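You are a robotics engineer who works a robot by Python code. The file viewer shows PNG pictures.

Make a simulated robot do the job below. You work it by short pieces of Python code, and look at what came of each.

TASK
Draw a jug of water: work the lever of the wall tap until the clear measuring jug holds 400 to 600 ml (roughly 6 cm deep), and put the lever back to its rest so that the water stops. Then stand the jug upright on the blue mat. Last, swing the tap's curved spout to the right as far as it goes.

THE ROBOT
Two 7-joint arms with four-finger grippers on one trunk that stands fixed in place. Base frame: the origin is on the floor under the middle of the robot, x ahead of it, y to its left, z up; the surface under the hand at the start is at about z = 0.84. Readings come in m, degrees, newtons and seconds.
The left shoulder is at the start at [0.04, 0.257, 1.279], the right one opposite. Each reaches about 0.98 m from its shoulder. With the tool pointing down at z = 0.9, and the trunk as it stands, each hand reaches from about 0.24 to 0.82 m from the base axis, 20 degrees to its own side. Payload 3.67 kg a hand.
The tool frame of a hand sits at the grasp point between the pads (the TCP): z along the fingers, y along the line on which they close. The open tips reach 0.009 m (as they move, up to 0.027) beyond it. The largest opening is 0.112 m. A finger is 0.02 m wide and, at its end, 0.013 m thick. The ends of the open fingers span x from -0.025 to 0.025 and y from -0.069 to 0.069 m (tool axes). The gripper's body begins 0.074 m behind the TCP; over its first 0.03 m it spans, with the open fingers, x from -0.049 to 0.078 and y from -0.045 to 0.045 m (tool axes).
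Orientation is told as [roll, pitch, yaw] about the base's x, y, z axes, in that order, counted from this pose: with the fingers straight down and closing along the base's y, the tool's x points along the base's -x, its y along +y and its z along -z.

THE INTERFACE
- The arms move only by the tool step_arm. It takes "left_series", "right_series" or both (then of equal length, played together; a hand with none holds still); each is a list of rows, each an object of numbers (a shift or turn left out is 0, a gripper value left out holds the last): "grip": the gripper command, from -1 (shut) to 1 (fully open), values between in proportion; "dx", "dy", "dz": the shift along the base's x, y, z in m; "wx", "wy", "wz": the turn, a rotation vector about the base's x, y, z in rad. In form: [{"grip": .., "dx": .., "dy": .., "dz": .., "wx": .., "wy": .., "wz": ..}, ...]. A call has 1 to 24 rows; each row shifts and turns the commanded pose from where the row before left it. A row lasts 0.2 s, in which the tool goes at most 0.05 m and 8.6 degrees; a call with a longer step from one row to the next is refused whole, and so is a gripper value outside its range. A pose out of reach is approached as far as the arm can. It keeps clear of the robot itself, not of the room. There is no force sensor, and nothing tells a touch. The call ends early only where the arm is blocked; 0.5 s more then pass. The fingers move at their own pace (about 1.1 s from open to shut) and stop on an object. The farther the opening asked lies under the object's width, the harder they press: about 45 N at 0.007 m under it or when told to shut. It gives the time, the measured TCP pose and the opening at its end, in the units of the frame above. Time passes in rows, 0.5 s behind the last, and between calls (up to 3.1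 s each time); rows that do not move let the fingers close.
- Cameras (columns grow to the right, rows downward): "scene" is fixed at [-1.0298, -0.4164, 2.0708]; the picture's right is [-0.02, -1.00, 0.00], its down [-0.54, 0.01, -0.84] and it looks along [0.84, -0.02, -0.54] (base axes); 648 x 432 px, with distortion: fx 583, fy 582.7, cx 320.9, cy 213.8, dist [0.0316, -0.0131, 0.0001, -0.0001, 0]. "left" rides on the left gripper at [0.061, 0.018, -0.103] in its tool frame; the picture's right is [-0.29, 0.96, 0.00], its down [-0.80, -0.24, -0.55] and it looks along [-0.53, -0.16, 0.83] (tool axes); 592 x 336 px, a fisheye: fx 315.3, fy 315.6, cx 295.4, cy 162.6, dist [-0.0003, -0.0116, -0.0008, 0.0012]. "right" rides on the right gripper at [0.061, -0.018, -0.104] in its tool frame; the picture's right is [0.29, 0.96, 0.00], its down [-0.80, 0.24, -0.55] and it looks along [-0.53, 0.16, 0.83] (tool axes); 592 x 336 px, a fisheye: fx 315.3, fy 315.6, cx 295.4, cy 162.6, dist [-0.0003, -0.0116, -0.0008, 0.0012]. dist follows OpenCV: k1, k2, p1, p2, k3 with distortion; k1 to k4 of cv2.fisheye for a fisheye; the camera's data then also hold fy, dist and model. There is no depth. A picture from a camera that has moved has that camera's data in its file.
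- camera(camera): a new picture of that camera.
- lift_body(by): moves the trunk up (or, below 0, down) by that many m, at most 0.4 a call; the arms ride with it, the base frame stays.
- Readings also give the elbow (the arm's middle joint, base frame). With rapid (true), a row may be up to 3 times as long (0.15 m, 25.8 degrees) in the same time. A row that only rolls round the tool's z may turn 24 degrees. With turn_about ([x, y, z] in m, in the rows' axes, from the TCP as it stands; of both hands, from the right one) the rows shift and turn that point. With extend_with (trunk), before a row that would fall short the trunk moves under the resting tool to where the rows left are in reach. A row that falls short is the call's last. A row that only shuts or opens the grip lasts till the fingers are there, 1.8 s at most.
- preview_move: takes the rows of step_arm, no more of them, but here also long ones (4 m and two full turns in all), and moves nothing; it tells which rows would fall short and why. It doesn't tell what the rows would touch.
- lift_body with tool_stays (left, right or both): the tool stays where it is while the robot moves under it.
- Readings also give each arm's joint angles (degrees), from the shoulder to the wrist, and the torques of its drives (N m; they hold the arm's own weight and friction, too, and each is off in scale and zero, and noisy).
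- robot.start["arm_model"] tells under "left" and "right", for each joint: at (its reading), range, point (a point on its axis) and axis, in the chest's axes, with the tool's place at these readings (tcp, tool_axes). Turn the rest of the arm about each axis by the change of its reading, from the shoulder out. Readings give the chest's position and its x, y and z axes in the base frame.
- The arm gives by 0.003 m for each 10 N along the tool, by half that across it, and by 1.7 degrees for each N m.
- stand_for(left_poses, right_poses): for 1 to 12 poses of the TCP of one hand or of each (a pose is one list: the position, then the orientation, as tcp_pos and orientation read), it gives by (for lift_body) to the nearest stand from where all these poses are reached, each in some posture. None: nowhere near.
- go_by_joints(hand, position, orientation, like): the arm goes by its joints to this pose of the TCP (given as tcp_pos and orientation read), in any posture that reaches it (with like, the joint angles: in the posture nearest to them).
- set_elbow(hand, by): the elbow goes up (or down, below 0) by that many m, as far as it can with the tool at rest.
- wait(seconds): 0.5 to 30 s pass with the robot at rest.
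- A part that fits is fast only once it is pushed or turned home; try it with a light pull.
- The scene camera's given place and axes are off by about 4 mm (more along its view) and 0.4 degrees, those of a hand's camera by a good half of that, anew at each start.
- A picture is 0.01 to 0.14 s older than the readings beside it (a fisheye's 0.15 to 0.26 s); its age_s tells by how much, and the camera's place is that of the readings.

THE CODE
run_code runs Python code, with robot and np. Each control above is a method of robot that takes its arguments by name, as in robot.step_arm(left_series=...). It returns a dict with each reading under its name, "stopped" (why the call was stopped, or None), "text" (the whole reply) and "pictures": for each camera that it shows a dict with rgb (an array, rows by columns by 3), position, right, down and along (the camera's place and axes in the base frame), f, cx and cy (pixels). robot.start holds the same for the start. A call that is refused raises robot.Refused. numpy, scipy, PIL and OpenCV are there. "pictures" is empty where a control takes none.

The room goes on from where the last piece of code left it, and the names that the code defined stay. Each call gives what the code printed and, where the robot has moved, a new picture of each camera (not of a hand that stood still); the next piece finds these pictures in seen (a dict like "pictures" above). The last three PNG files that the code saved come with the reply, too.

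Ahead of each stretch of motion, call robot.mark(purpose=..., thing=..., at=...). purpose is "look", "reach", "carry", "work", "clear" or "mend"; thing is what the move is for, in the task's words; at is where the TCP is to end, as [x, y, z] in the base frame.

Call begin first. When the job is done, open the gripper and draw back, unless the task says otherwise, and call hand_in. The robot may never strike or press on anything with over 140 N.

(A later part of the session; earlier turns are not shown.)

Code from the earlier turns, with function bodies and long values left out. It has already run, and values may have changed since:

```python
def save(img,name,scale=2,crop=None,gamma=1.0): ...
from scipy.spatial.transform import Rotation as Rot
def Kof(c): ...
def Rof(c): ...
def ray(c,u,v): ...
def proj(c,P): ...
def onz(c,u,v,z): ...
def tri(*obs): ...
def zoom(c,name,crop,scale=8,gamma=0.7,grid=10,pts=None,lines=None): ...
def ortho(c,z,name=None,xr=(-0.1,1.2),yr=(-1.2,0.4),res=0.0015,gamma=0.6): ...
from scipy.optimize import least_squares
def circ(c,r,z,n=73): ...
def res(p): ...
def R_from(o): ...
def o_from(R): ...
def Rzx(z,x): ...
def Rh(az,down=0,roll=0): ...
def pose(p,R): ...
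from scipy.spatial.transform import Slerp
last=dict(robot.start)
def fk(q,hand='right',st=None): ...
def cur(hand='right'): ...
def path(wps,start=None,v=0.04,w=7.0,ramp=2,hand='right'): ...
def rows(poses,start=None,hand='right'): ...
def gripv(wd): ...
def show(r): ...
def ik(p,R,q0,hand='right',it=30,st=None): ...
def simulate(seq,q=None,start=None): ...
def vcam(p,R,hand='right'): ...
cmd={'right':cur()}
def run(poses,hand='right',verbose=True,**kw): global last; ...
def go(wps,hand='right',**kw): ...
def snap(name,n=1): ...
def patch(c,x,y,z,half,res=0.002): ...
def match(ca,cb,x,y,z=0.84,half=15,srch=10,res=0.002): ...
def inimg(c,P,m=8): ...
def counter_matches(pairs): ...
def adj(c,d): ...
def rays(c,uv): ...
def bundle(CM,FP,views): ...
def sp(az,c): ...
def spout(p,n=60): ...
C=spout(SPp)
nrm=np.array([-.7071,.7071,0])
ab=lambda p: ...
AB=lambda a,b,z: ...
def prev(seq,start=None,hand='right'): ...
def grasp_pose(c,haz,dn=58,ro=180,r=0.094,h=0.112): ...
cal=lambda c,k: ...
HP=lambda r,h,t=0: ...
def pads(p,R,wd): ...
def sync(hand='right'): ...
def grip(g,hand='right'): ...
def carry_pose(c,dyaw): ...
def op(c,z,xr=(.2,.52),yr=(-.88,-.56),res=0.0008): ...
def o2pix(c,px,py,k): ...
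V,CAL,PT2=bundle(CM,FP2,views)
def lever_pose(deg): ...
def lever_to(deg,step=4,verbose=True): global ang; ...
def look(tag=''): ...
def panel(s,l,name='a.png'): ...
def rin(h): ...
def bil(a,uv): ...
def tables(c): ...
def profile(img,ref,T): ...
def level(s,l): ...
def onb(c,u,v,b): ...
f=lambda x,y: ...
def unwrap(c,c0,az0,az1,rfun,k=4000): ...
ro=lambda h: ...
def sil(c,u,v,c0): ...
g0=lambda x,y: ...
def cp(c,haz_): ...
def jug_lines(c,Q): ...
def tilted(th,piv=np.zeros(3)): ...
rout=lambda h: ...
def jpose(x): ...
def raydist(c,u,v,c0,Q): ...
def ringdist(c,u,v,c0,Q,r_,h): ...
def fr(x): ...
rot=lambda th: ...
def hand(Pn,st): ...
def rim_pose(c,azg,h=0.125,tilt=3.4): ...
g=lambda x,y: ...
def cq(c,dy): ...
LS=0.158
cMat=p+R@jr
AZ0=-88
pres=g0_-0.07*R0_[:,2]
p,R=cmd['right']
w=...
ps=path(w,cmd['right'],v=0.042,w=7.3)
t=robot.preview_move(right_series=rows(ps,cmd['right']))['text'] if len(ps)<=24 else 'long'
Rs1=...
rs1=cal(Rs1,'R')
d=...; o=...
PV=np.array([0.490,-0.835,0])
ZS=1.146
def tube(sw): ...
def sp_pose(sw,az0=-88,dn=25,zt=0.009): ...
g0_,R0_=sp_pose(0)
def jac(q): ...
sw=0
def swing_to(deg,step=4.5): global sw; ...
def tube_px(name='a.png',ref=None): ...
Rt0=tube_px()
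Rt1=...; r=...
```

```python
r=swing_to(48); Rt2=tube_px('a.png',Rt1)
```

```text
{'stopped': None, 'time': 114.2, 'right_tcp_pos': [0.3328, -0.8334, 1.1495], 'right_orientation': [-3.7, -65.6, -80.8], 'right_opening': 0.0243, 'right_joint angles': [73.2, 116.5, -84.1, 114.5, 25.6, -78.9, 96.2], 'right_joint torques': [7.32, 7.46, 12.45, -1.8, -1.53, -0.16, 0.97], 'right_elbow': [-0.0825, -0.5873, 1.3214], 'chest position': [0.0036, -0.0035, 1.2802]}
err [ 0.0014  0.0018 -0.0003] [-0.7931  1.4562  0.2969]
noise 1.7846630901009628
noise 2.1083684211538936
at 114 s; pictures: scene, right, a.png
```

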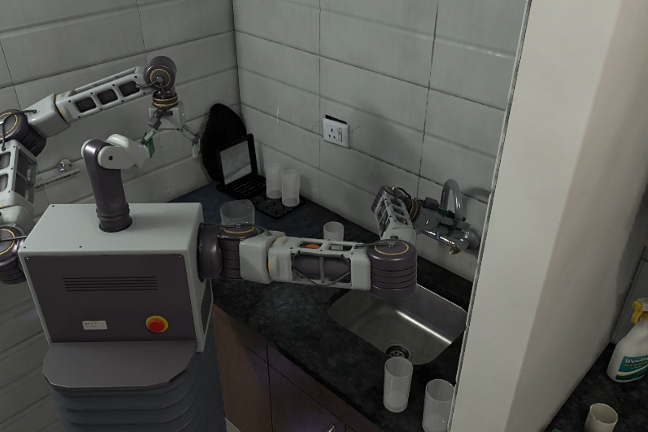

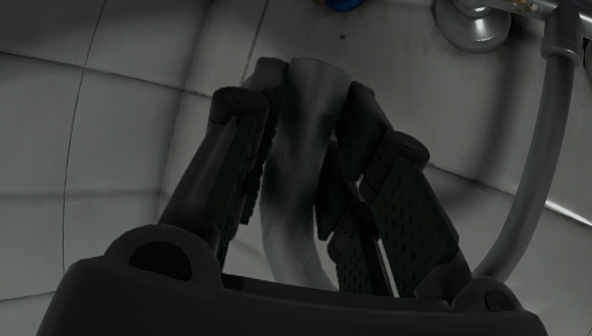

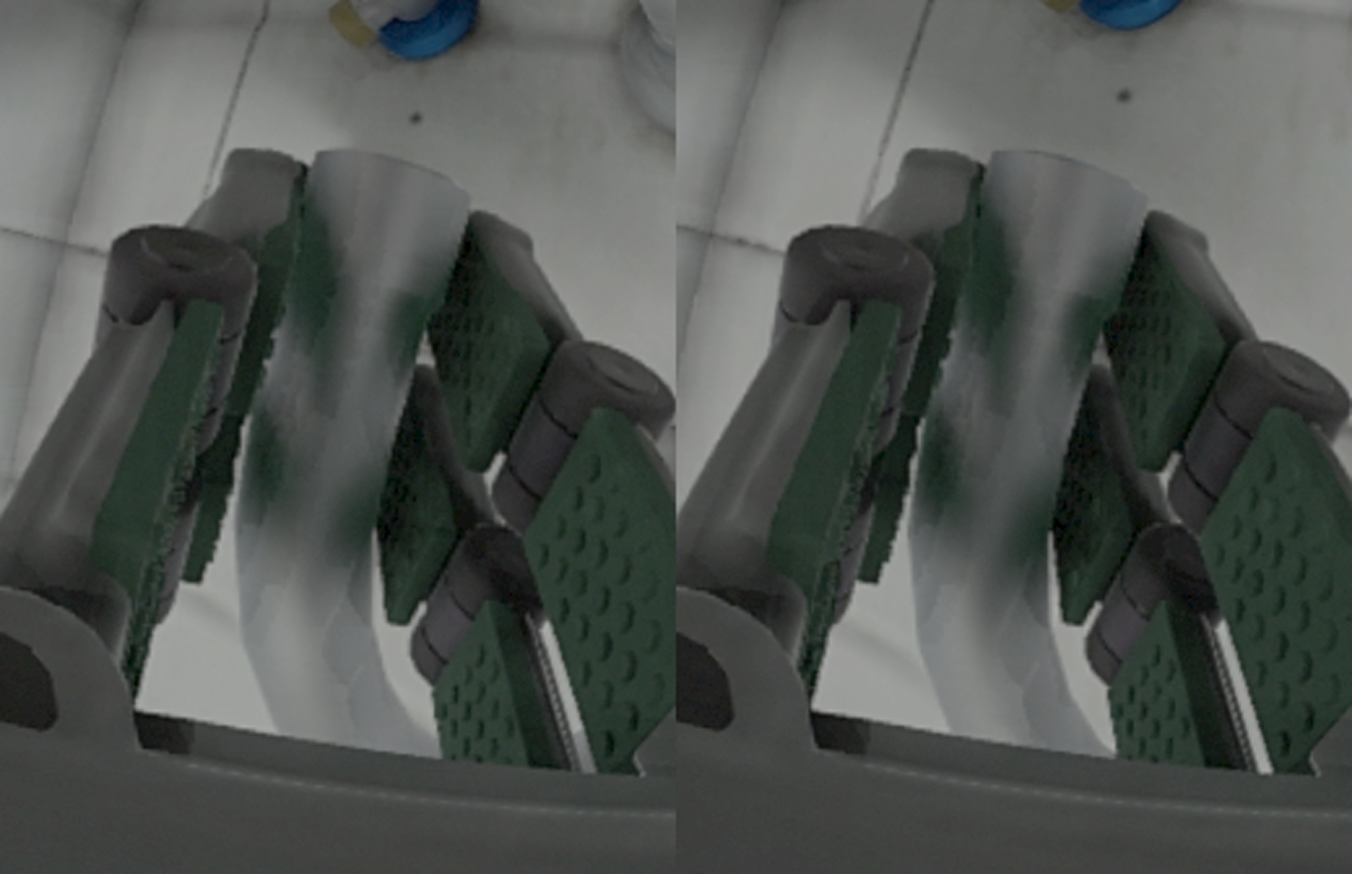

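```python
_sp=sp_pose
def sp_pose(s_):
    p_,R_=_sp(s_); ro=-3.0*np.clip((s_-48)/10,0,1); return p_,R_@Rot.from_euler('z',ro,degrees=True).as_matrix()
r=swing_to(62,3.6); Rt3=tube_px('a.png',Rt2)
```

```text
{'stopped': None, 'time': 115.7, 'right_tcp_pos': [0.3398, -0.87, 1.1516], 'right_orientation': [-5.8, -64.6, -65.8], 'right_opening': 0.021, 'right_joint angles': [72.5, 120.8, -84.6, 110.5, 27.4, -59.4, 86.9], 'right_joint torques': [3.56, 11.04, 9.93, -5.6, -2.03, -0.89, 0.05], 'right_elbow': [-0.1047, -0.5752, 1.3307], 'chest position': [0.0037, -0.0028, 1.2807]}
err [0.0034 0.0034 0.0018] [ 0.318  -0.1388  0.0992]
noise 1.4681310683321587
noise 1.4280295425196239
at 116 s; pictures: scene, right, a.png
```

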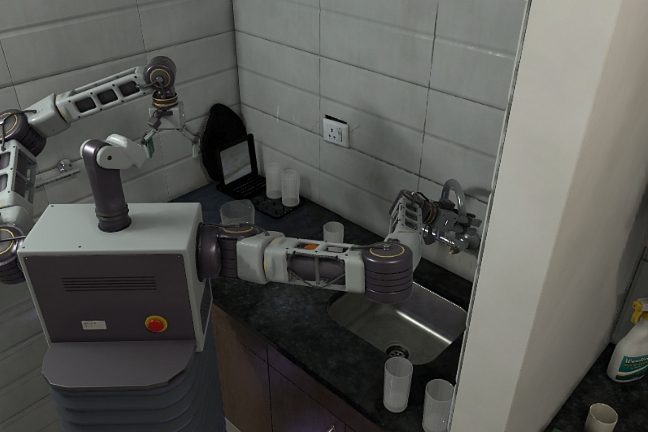

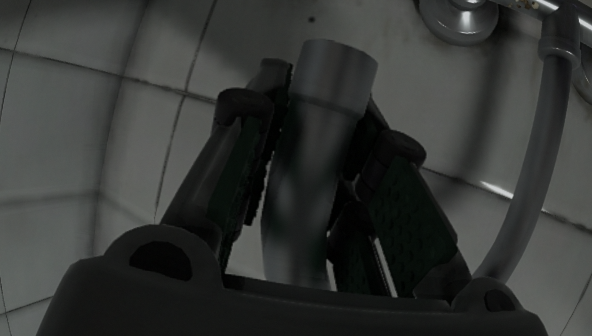

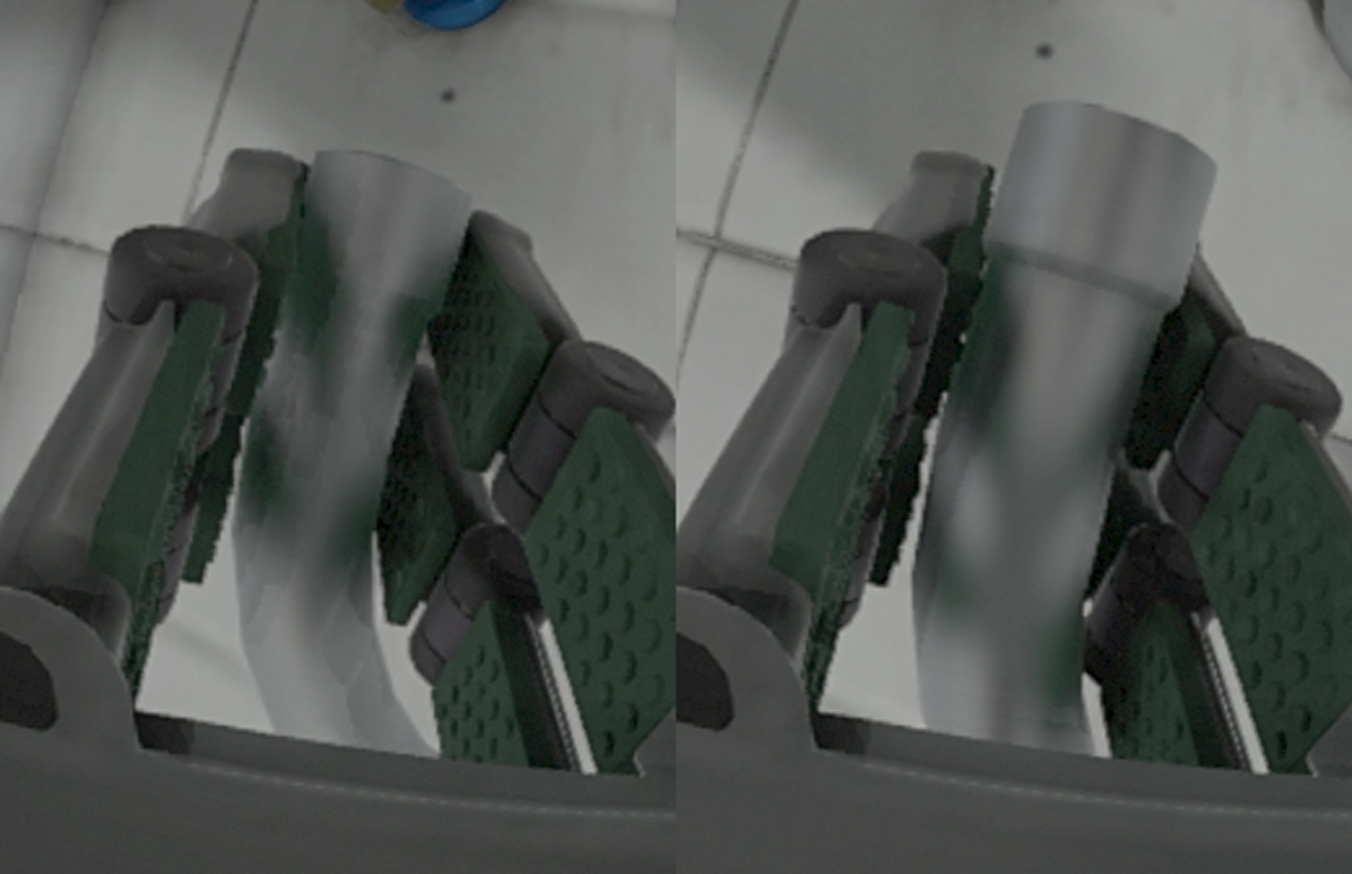

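```python
free=[([20.0,112.7,11.4,100.5,119.7,-115.5,15.6],[10.47,17.08,7.47,-4.22,-0.03,0.04,0.13]),
([19.1,125.3,-3.8,123.3,124.9,-86.1,64.5],[10.43,13.28,6.62,-6.48,-0.1,0.01,0.08]),
([-53.8,146.7,41.0,125.7,96.7,-84.1,172.0],[21.54,1.23,5.42,-1.67,-0.23,-0.77,0.08]),
([-60.2,142.7,37.4,124.2,87.3,-81.8,171.9],[22.24,1.91,6.04,-0.41,-0.2,-0.77,0.16]),
([-5.0,87.7,-42.4,106.3,32.0,-58.5,123.8],[10.46,20.27,6.31,2.03,-0.6,-0.42,0.12]),
([4.5,80.6,-28.0,106.1,9.1,-87.6,110.4],[14.7,20.29,9.96,2.9,-1.47,-0.42,0.13]),
([6.2,76.7,-28.2,95.4,6.4,-79.5,107.2],[14.48,21.48,9.47,2.95,-1.46,-0.31,0.18]),
([-6.3,88.5,-41.8,106.9,31.7,-58.2,124.7],[10.1,20.29,5.97,2.09,-0.73,-0.38,0.16]),
([-0.9,85.3,-24.4,88.3,83.0,-66.8,36.5],[13.89,22.27,8.87,0.62,-0.17,0.05,0.17]),
([1.5,76.3,-26.4,82.5,75.0,-66.0,34.6],[13.23,21.83,8.52,2.01,-0.01,0.06,0.09]),
([75.4,21.8,-78.0,67.0,72.0,-93.2,38.3],[31.21,-0.84,8.27,3.33,-0.17,-0.03,0.12]),
([74.2,103.2,-78.6,130.3,28.7,-110.0,106.4],[9.5,4.85,9.0,0.5,-1.46,-0.47,0.13]),
([72.3,105.6,-79.4,123.3,27.8,-100.7,104.3],[8.84,5.89,9.7,-0.01,-1.47,-0.3,0.11])]
def Ymat(q):
    P,_=fk(q); Y=np.zeros((7,4))
    for i in range(7):
        q2=np.array(q,float);q2[i]+=0.05;P2,_=fk(q2); Y[i]=9.81*(P2[[2,3,5,7],2]-P[[2,3,5,7],2])/np.radians(0.05)
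    return np.c_[Y,np.eye(7)]
Y=np.vstack([Ymat(q) for q,t in free]); T_=np.concatenate([t for q,t in free]); th=np.linalg.lstsq(Y,T_,rcond=None)[0]; print(th,np.std(Y@th-T_))
def force(q,t):
    dt=np.array(t)-Ymat(q)@th; J=jac(q); W=np.diag([1,1,1,1,4,4,4.])
    A=np.vstack([W@J.T,np.c_[np.zeros((3,3)),np.eye(3)*2]]); return np.linalg.lstsq(A,np.r_[W@dt,0,0,0],rcond=None)[0]
for s_,q,t in [(30,[74.0,114.0,-83.6,119.9,26.2,-89.0,99.7],[6.67,6.9,10.4,-1.55,-1.14,-0.58,0.88]),(48,[73.2,116.5,-84.1,114.5,25.6,-78.9,96.2],[7.32,7.46,12.45,-1.8,-1.53,-0.16,0.97]),(53,last['right_joint angles'],last['right_joint torques'])]:
    F=force(q,t); a=np.radians(135+s_); print(s_,'tang',F[:2]@[-np.sin(a),np.cos(a)],'rad',F[:2]@[np.cos(a),np.sin(a)],F)
def sp_angle(c,e1,e2):
    c=cal(c,'R'); o,d1=ray(c,*e1);_,d2=ray(c,*e2); d=(d1+d2)/np.linalg.norm(d1+d2); P=o+d*0.0115/np.sin(np.arccos(d1@d2)/2)
    return P,np.degrees(np.arctan2(*(P-PV)[1::-1]))%360-135,np.hypot(*(P-PV)[:2])
g=lambda x,y,k=0:((x-676*k+.5)/2.6-.5+170,(y+.5)/2.6-.5)
print(sp_angle(Rt2,g(313,165),g(468,205))); print(sp_angle(Rt3,g(1018,120,1),g(1214,175,1)))
```

```text
[-10.3156   6.8562   1.9999   0.81     1.0309  -0.656   -3.4929   0.5748  -0.0149   0.0971   0.1279] 0.19720401127339265
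30 tang 1.3443558583453266 rad 1.1295968714414795 [-1.4391 -1.0062 -0.1118  0.3501 -0.5346 -0.3489]
48 tang 1.195915982242143 rad 0.05140921947290244 [ 0.0113 -1.197   2.7602  0.4926 -0.6442 -0.3061]
53 tang 8.792131908042336 rad 3.359182585948397 [-2.1029 -9.1741 -0.6791 -0.0569  0.0157  0.0712]
(array([ 0.3318, -0.8373,  1.1191]), np.float64(45.82669849347144), np.float64(0.1581754892027642))
(array([ 0.3293, -0.8463,  1.1195]), np.float64(49.010216616187364), np.float64(0.16104839496300147))
at 116 s; pictures: none, as the robot has not moved
```

```python
p,R=cur(); pc,Rc=cmd['right']
back=-R[:,2].copy(); back[2]=0; back/=np.linalg.norm(back)
w=[(p+0.075*back+[0,0,0.015],Rc,gripv(0.065)),(p+0.17*back+[0.02,0,0.05],Rc,1.0)]
ps=path(w,cmd['right'],v=0.035,ramp=2)
t=robot.preview_move(right_series=rows(ps,cmd['right']))['text'];print(t,w[-1][0])
if 'every row' in t:
    robot.mark(purpose='clear',thing="tap's curved spout",at=[float(x) for x in w[-1][0]])
    grip(gripv(0.06))
    r=run(ps)
    Rz=snap('right',2);Rz=snap('right',3);Sz=snap('scene',4);Lz=snap('left',4)
    def spc(s_):
        Q=Rot.from_euler('z',s_,degrees=True).as_matrix(); return (C[:-8]-PV)@Q.T+PV
    zoom(cal(Rz,'R'),'a.png',(100,0,560,336),2.8,0.6,grid=20,lines=[spc(50)])
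    zoom(cal(Sz,'S'),'b.png',(190,150,500,432),4,grid=0)
    zoom(cal(Lz,'L'),'c.png',(0,0,460,300),3,grid=0)
```

```text
every row is in reach [ 0.3079 -0.7081  1.2016]
{'stopped': None, 'time': 117.2, 'right_tcp_pos': [0.3368, -0.8739, 1.1504], 'right_orientation': [-6.3, -64.6, -65.5], 'right_opening': 0.0601, 'right_joint angles': [72.5, 121.1, -84.7, 110.3, 27.2, -59.2, 86.7], 'right_joint torques': [3.6, 7.57, 10.91, -1.0, -1.26, 0.11, 0.08], 'right_elbow': [-0.1056, -0.5737, 1.332], 'chest position': [0.0037, -0.0031, 1.2809]}
{'stopped': None, 'time': 119.3, 'right_tcp_pos': [0.3087, -0.7094, 1.2026], 'right_orientation': [-6.5, -64.4, -65.1], 'right_opening': 0.1121, 'right_joint angles': [75.4, 130.3, -77.4, 138.5, 31.8, -79.3, 88.9], 'right_joint torques': [1.55, 4.9, 8.81, -1.36, -1.39, 0.1, 0.06], 'right_elbow': [-0.1525, -0.5468, 1.3433], 'chest position': [0.0036, -0.0026, 1.2808]}
err [ 0.0008 -0.0013  0.001 ] [0.3751 0.2185 0.1663]
noise 1.189564551571071
noise 3.222590295771571
noise 1.095292742696233
noise 2.3500675898358554
at 119 s; pictures: scene, right, a.png, b.png, c.png
```

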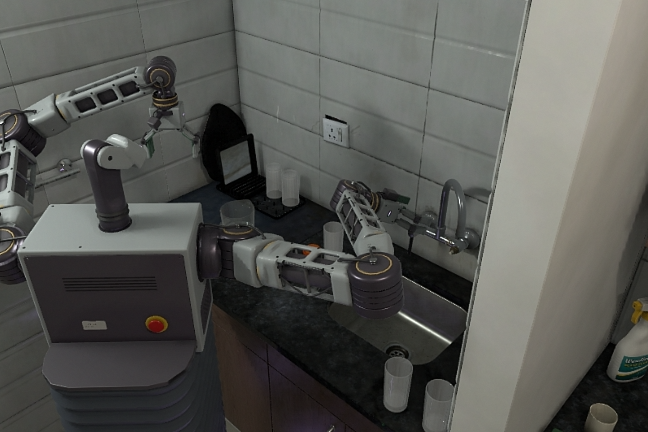

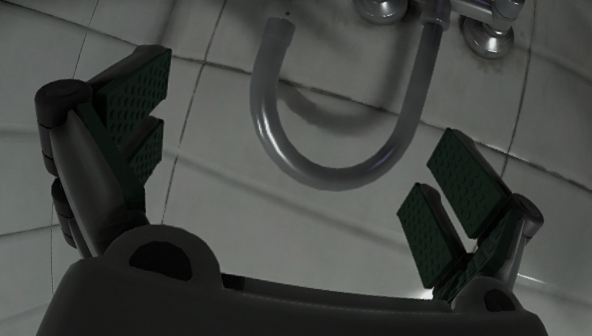

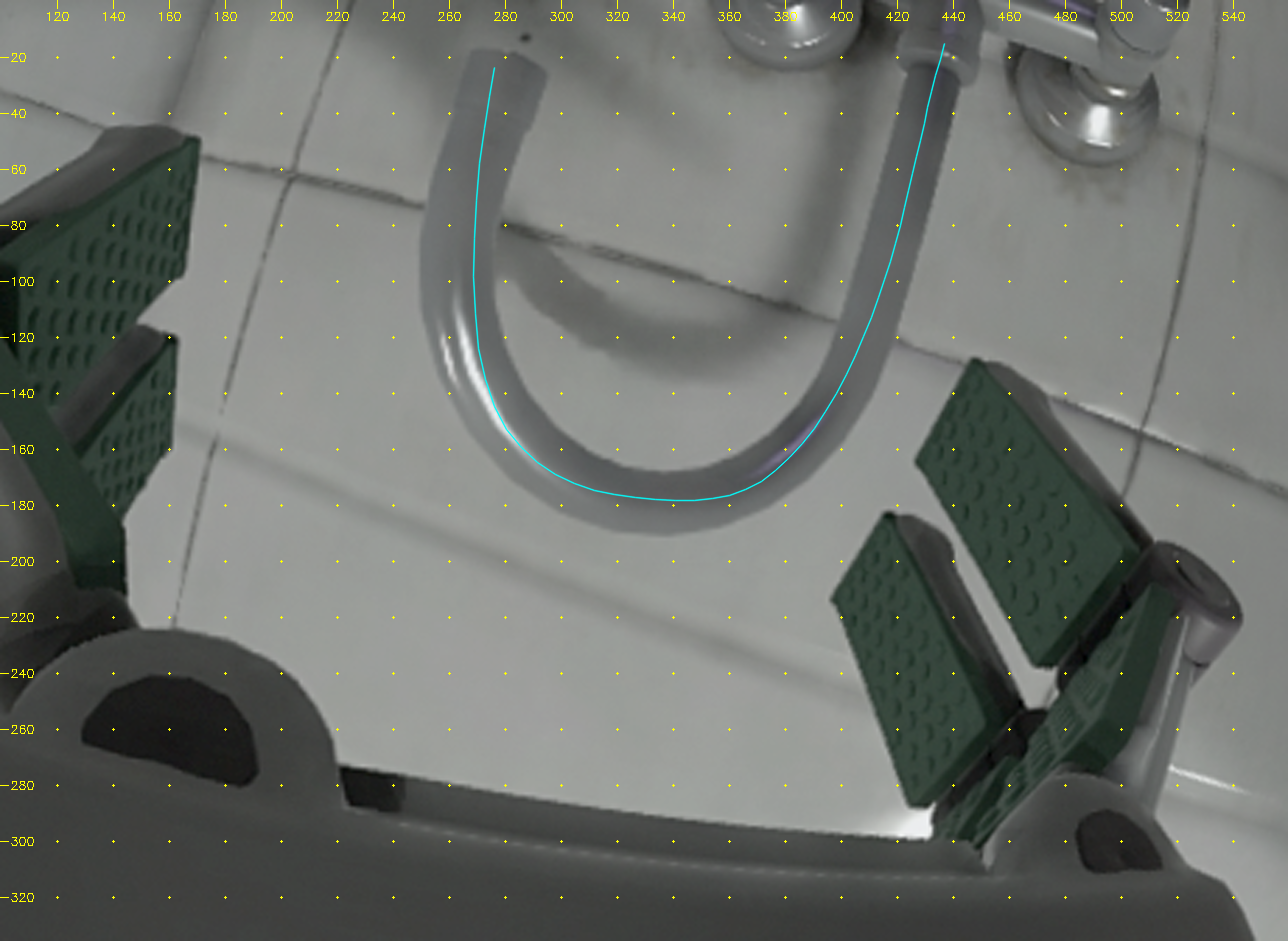

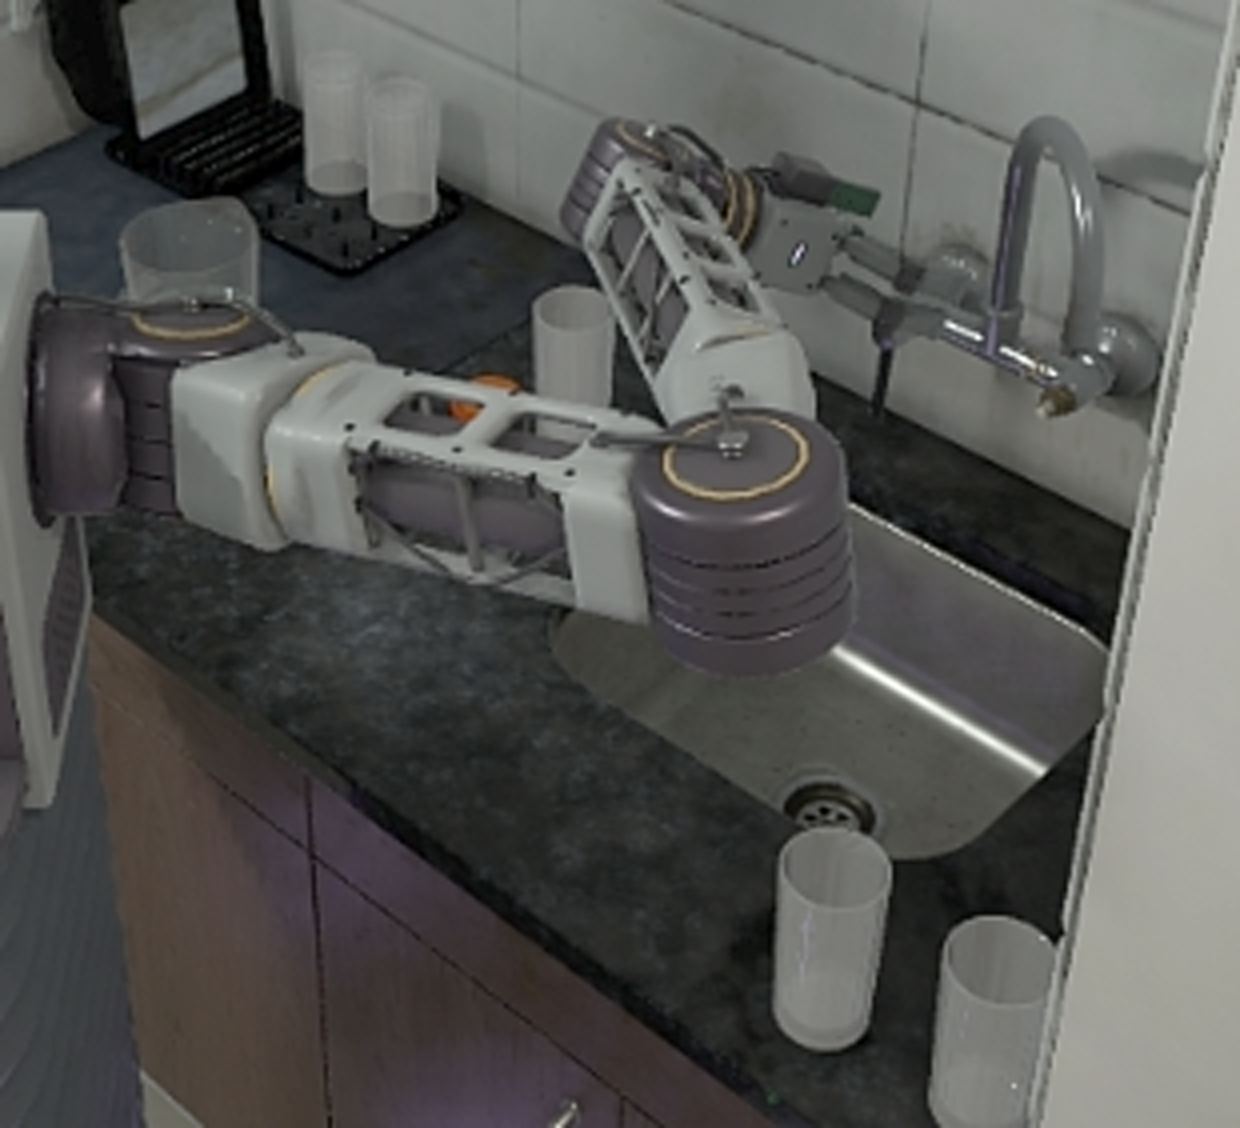

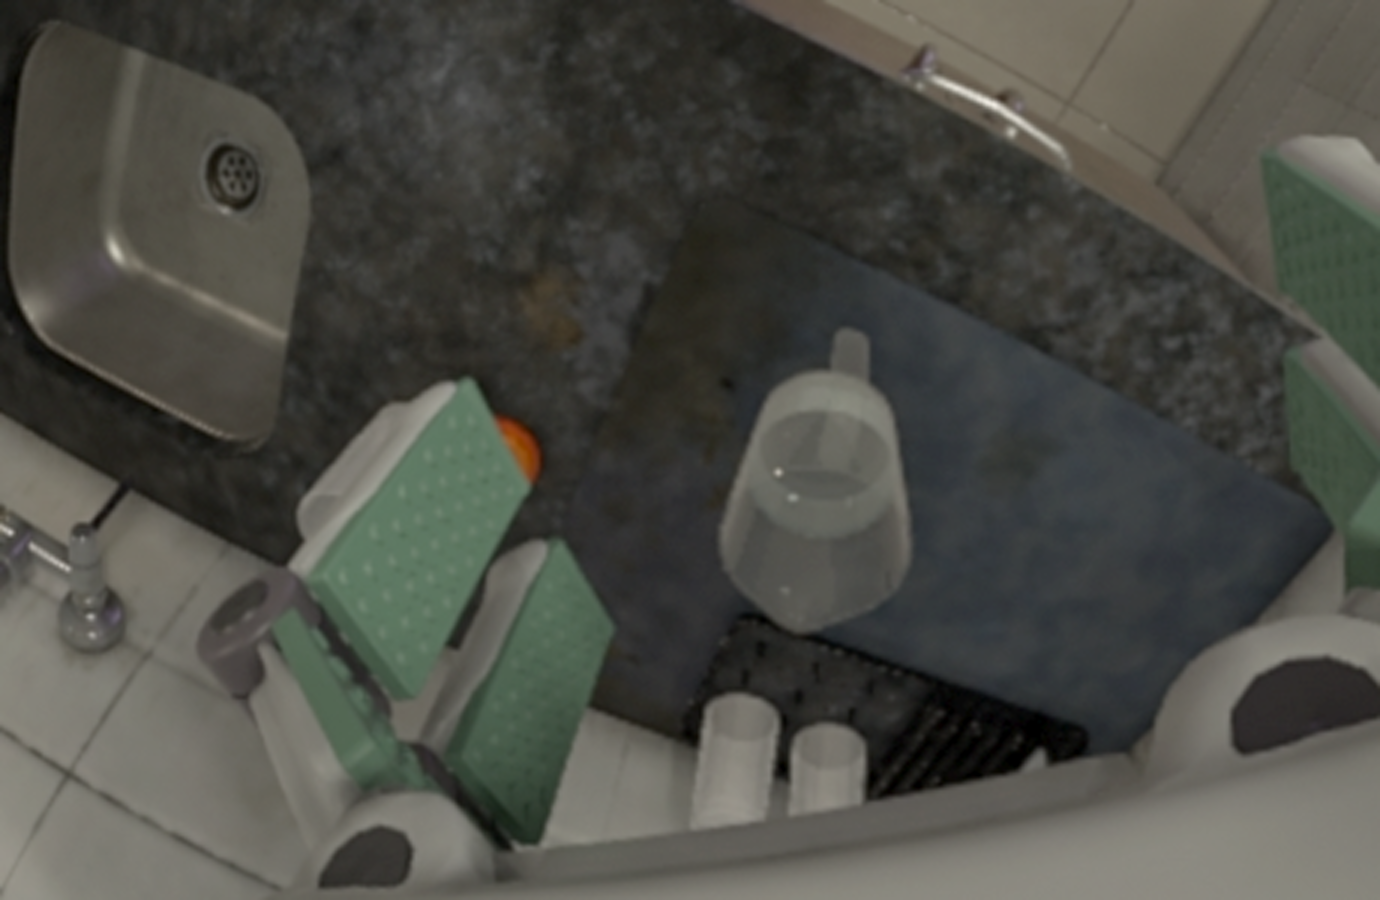

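```python
sz=cal(Sz,'S'); rz=cal(Rz,'R'); lz=cal(Lz,'L')
P,e=tri((rz,281,21.5),(sz,461.5,235.5)); print(P,e,np.degrees(np.arctan2(*(P-PV)[1::-1]))%360-135)
def legs(s_): return np.array([PV+[LS*np.cos(np.radians(135+s_)),LS*np.sin(np.radians(135+s_)),z] for z in (1.118,1.135,1.16)])
zoom(sz,'a.png',(400,170,490,265),10,lines=[legs(45),legs(50),legs(55)])
rim=[(239,177),(241,188),(247,197),(303,181),(301,190),(296,197)]
s=least_squares(lambda x:[np.hypot(*(onz(lz,u,v,0.846+0.145)[:2]-x))-0.059 for u,v in rim],cMat[:2]); cz=np.r_[s.x,0.846]; print(cz)
zoom(lz,'b.png',(225,100,325,220),9,lines=jug_lines(cz,np.eye(3))+[circ(cz,0.05,0.846+0.064)])
```

```text
[ 0.3341 -0.8557  1.115 ] [0.0003, 0.0003] 52.57652662776192
[ 0.6869 -0.17    0.846 ]
at 119 s; pictures: a.png, b.png
```

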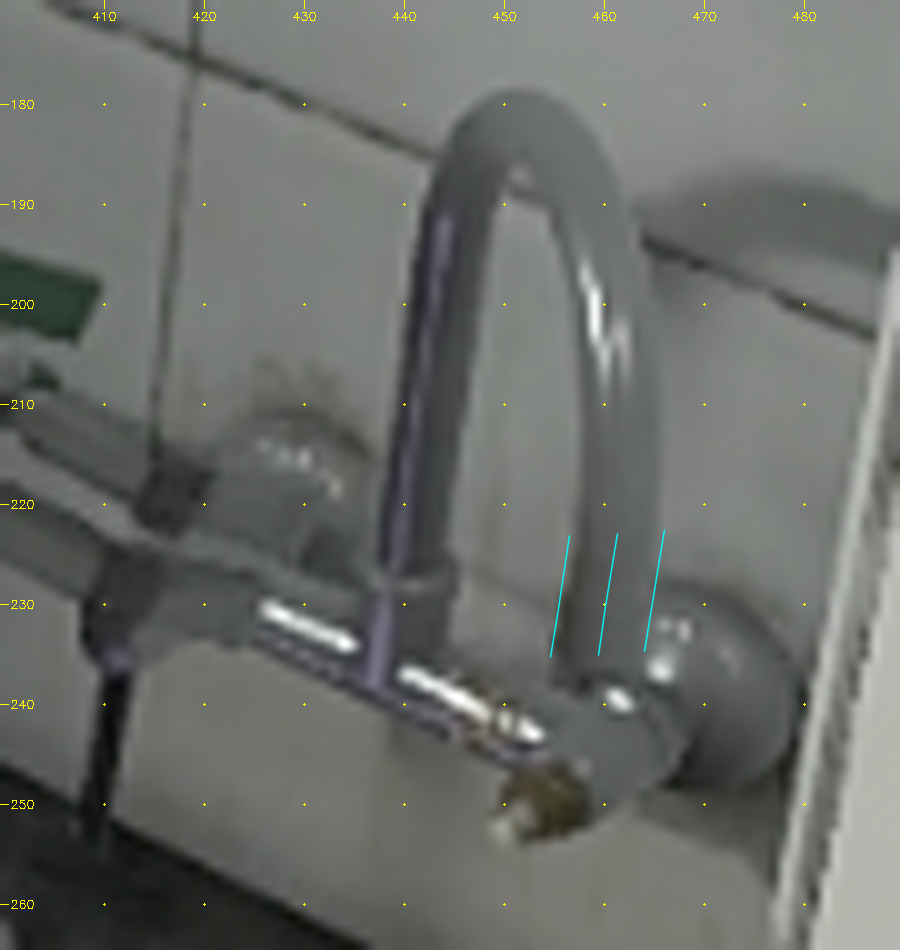

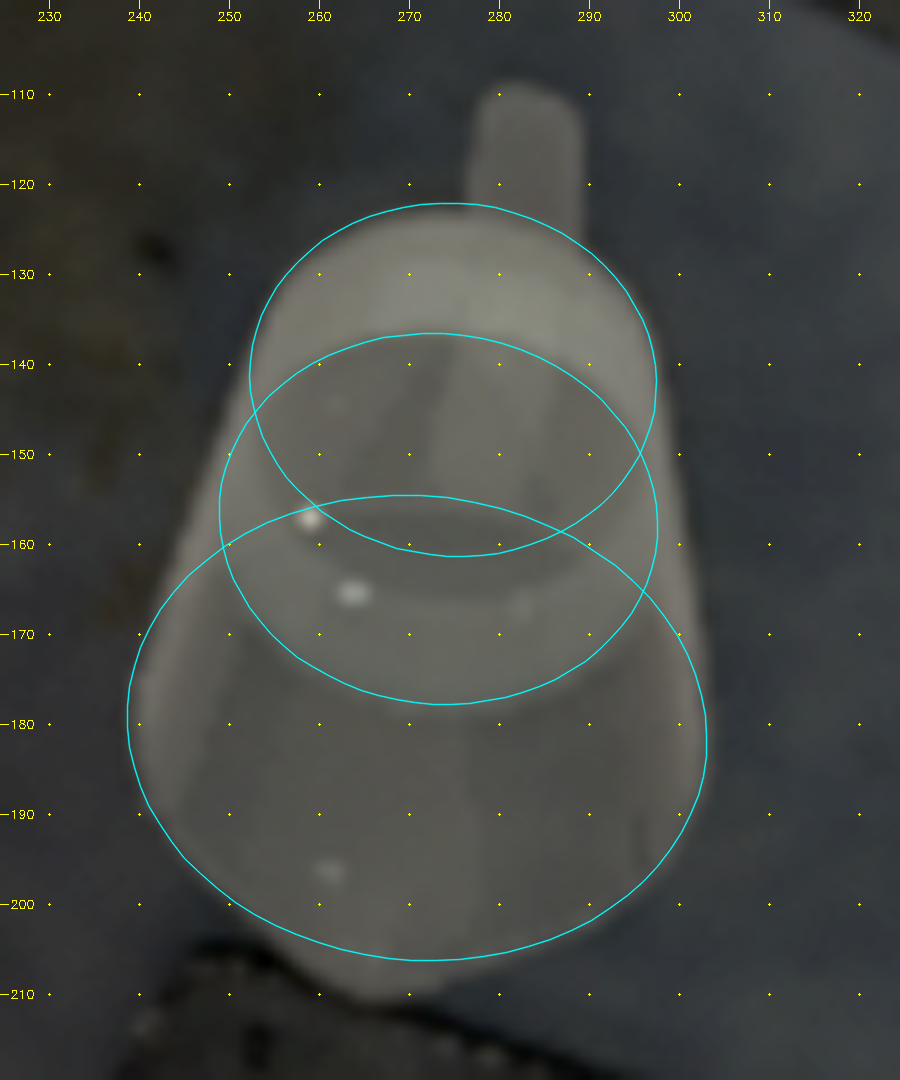

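Request:
hand_in()

```text
Handed in.
```

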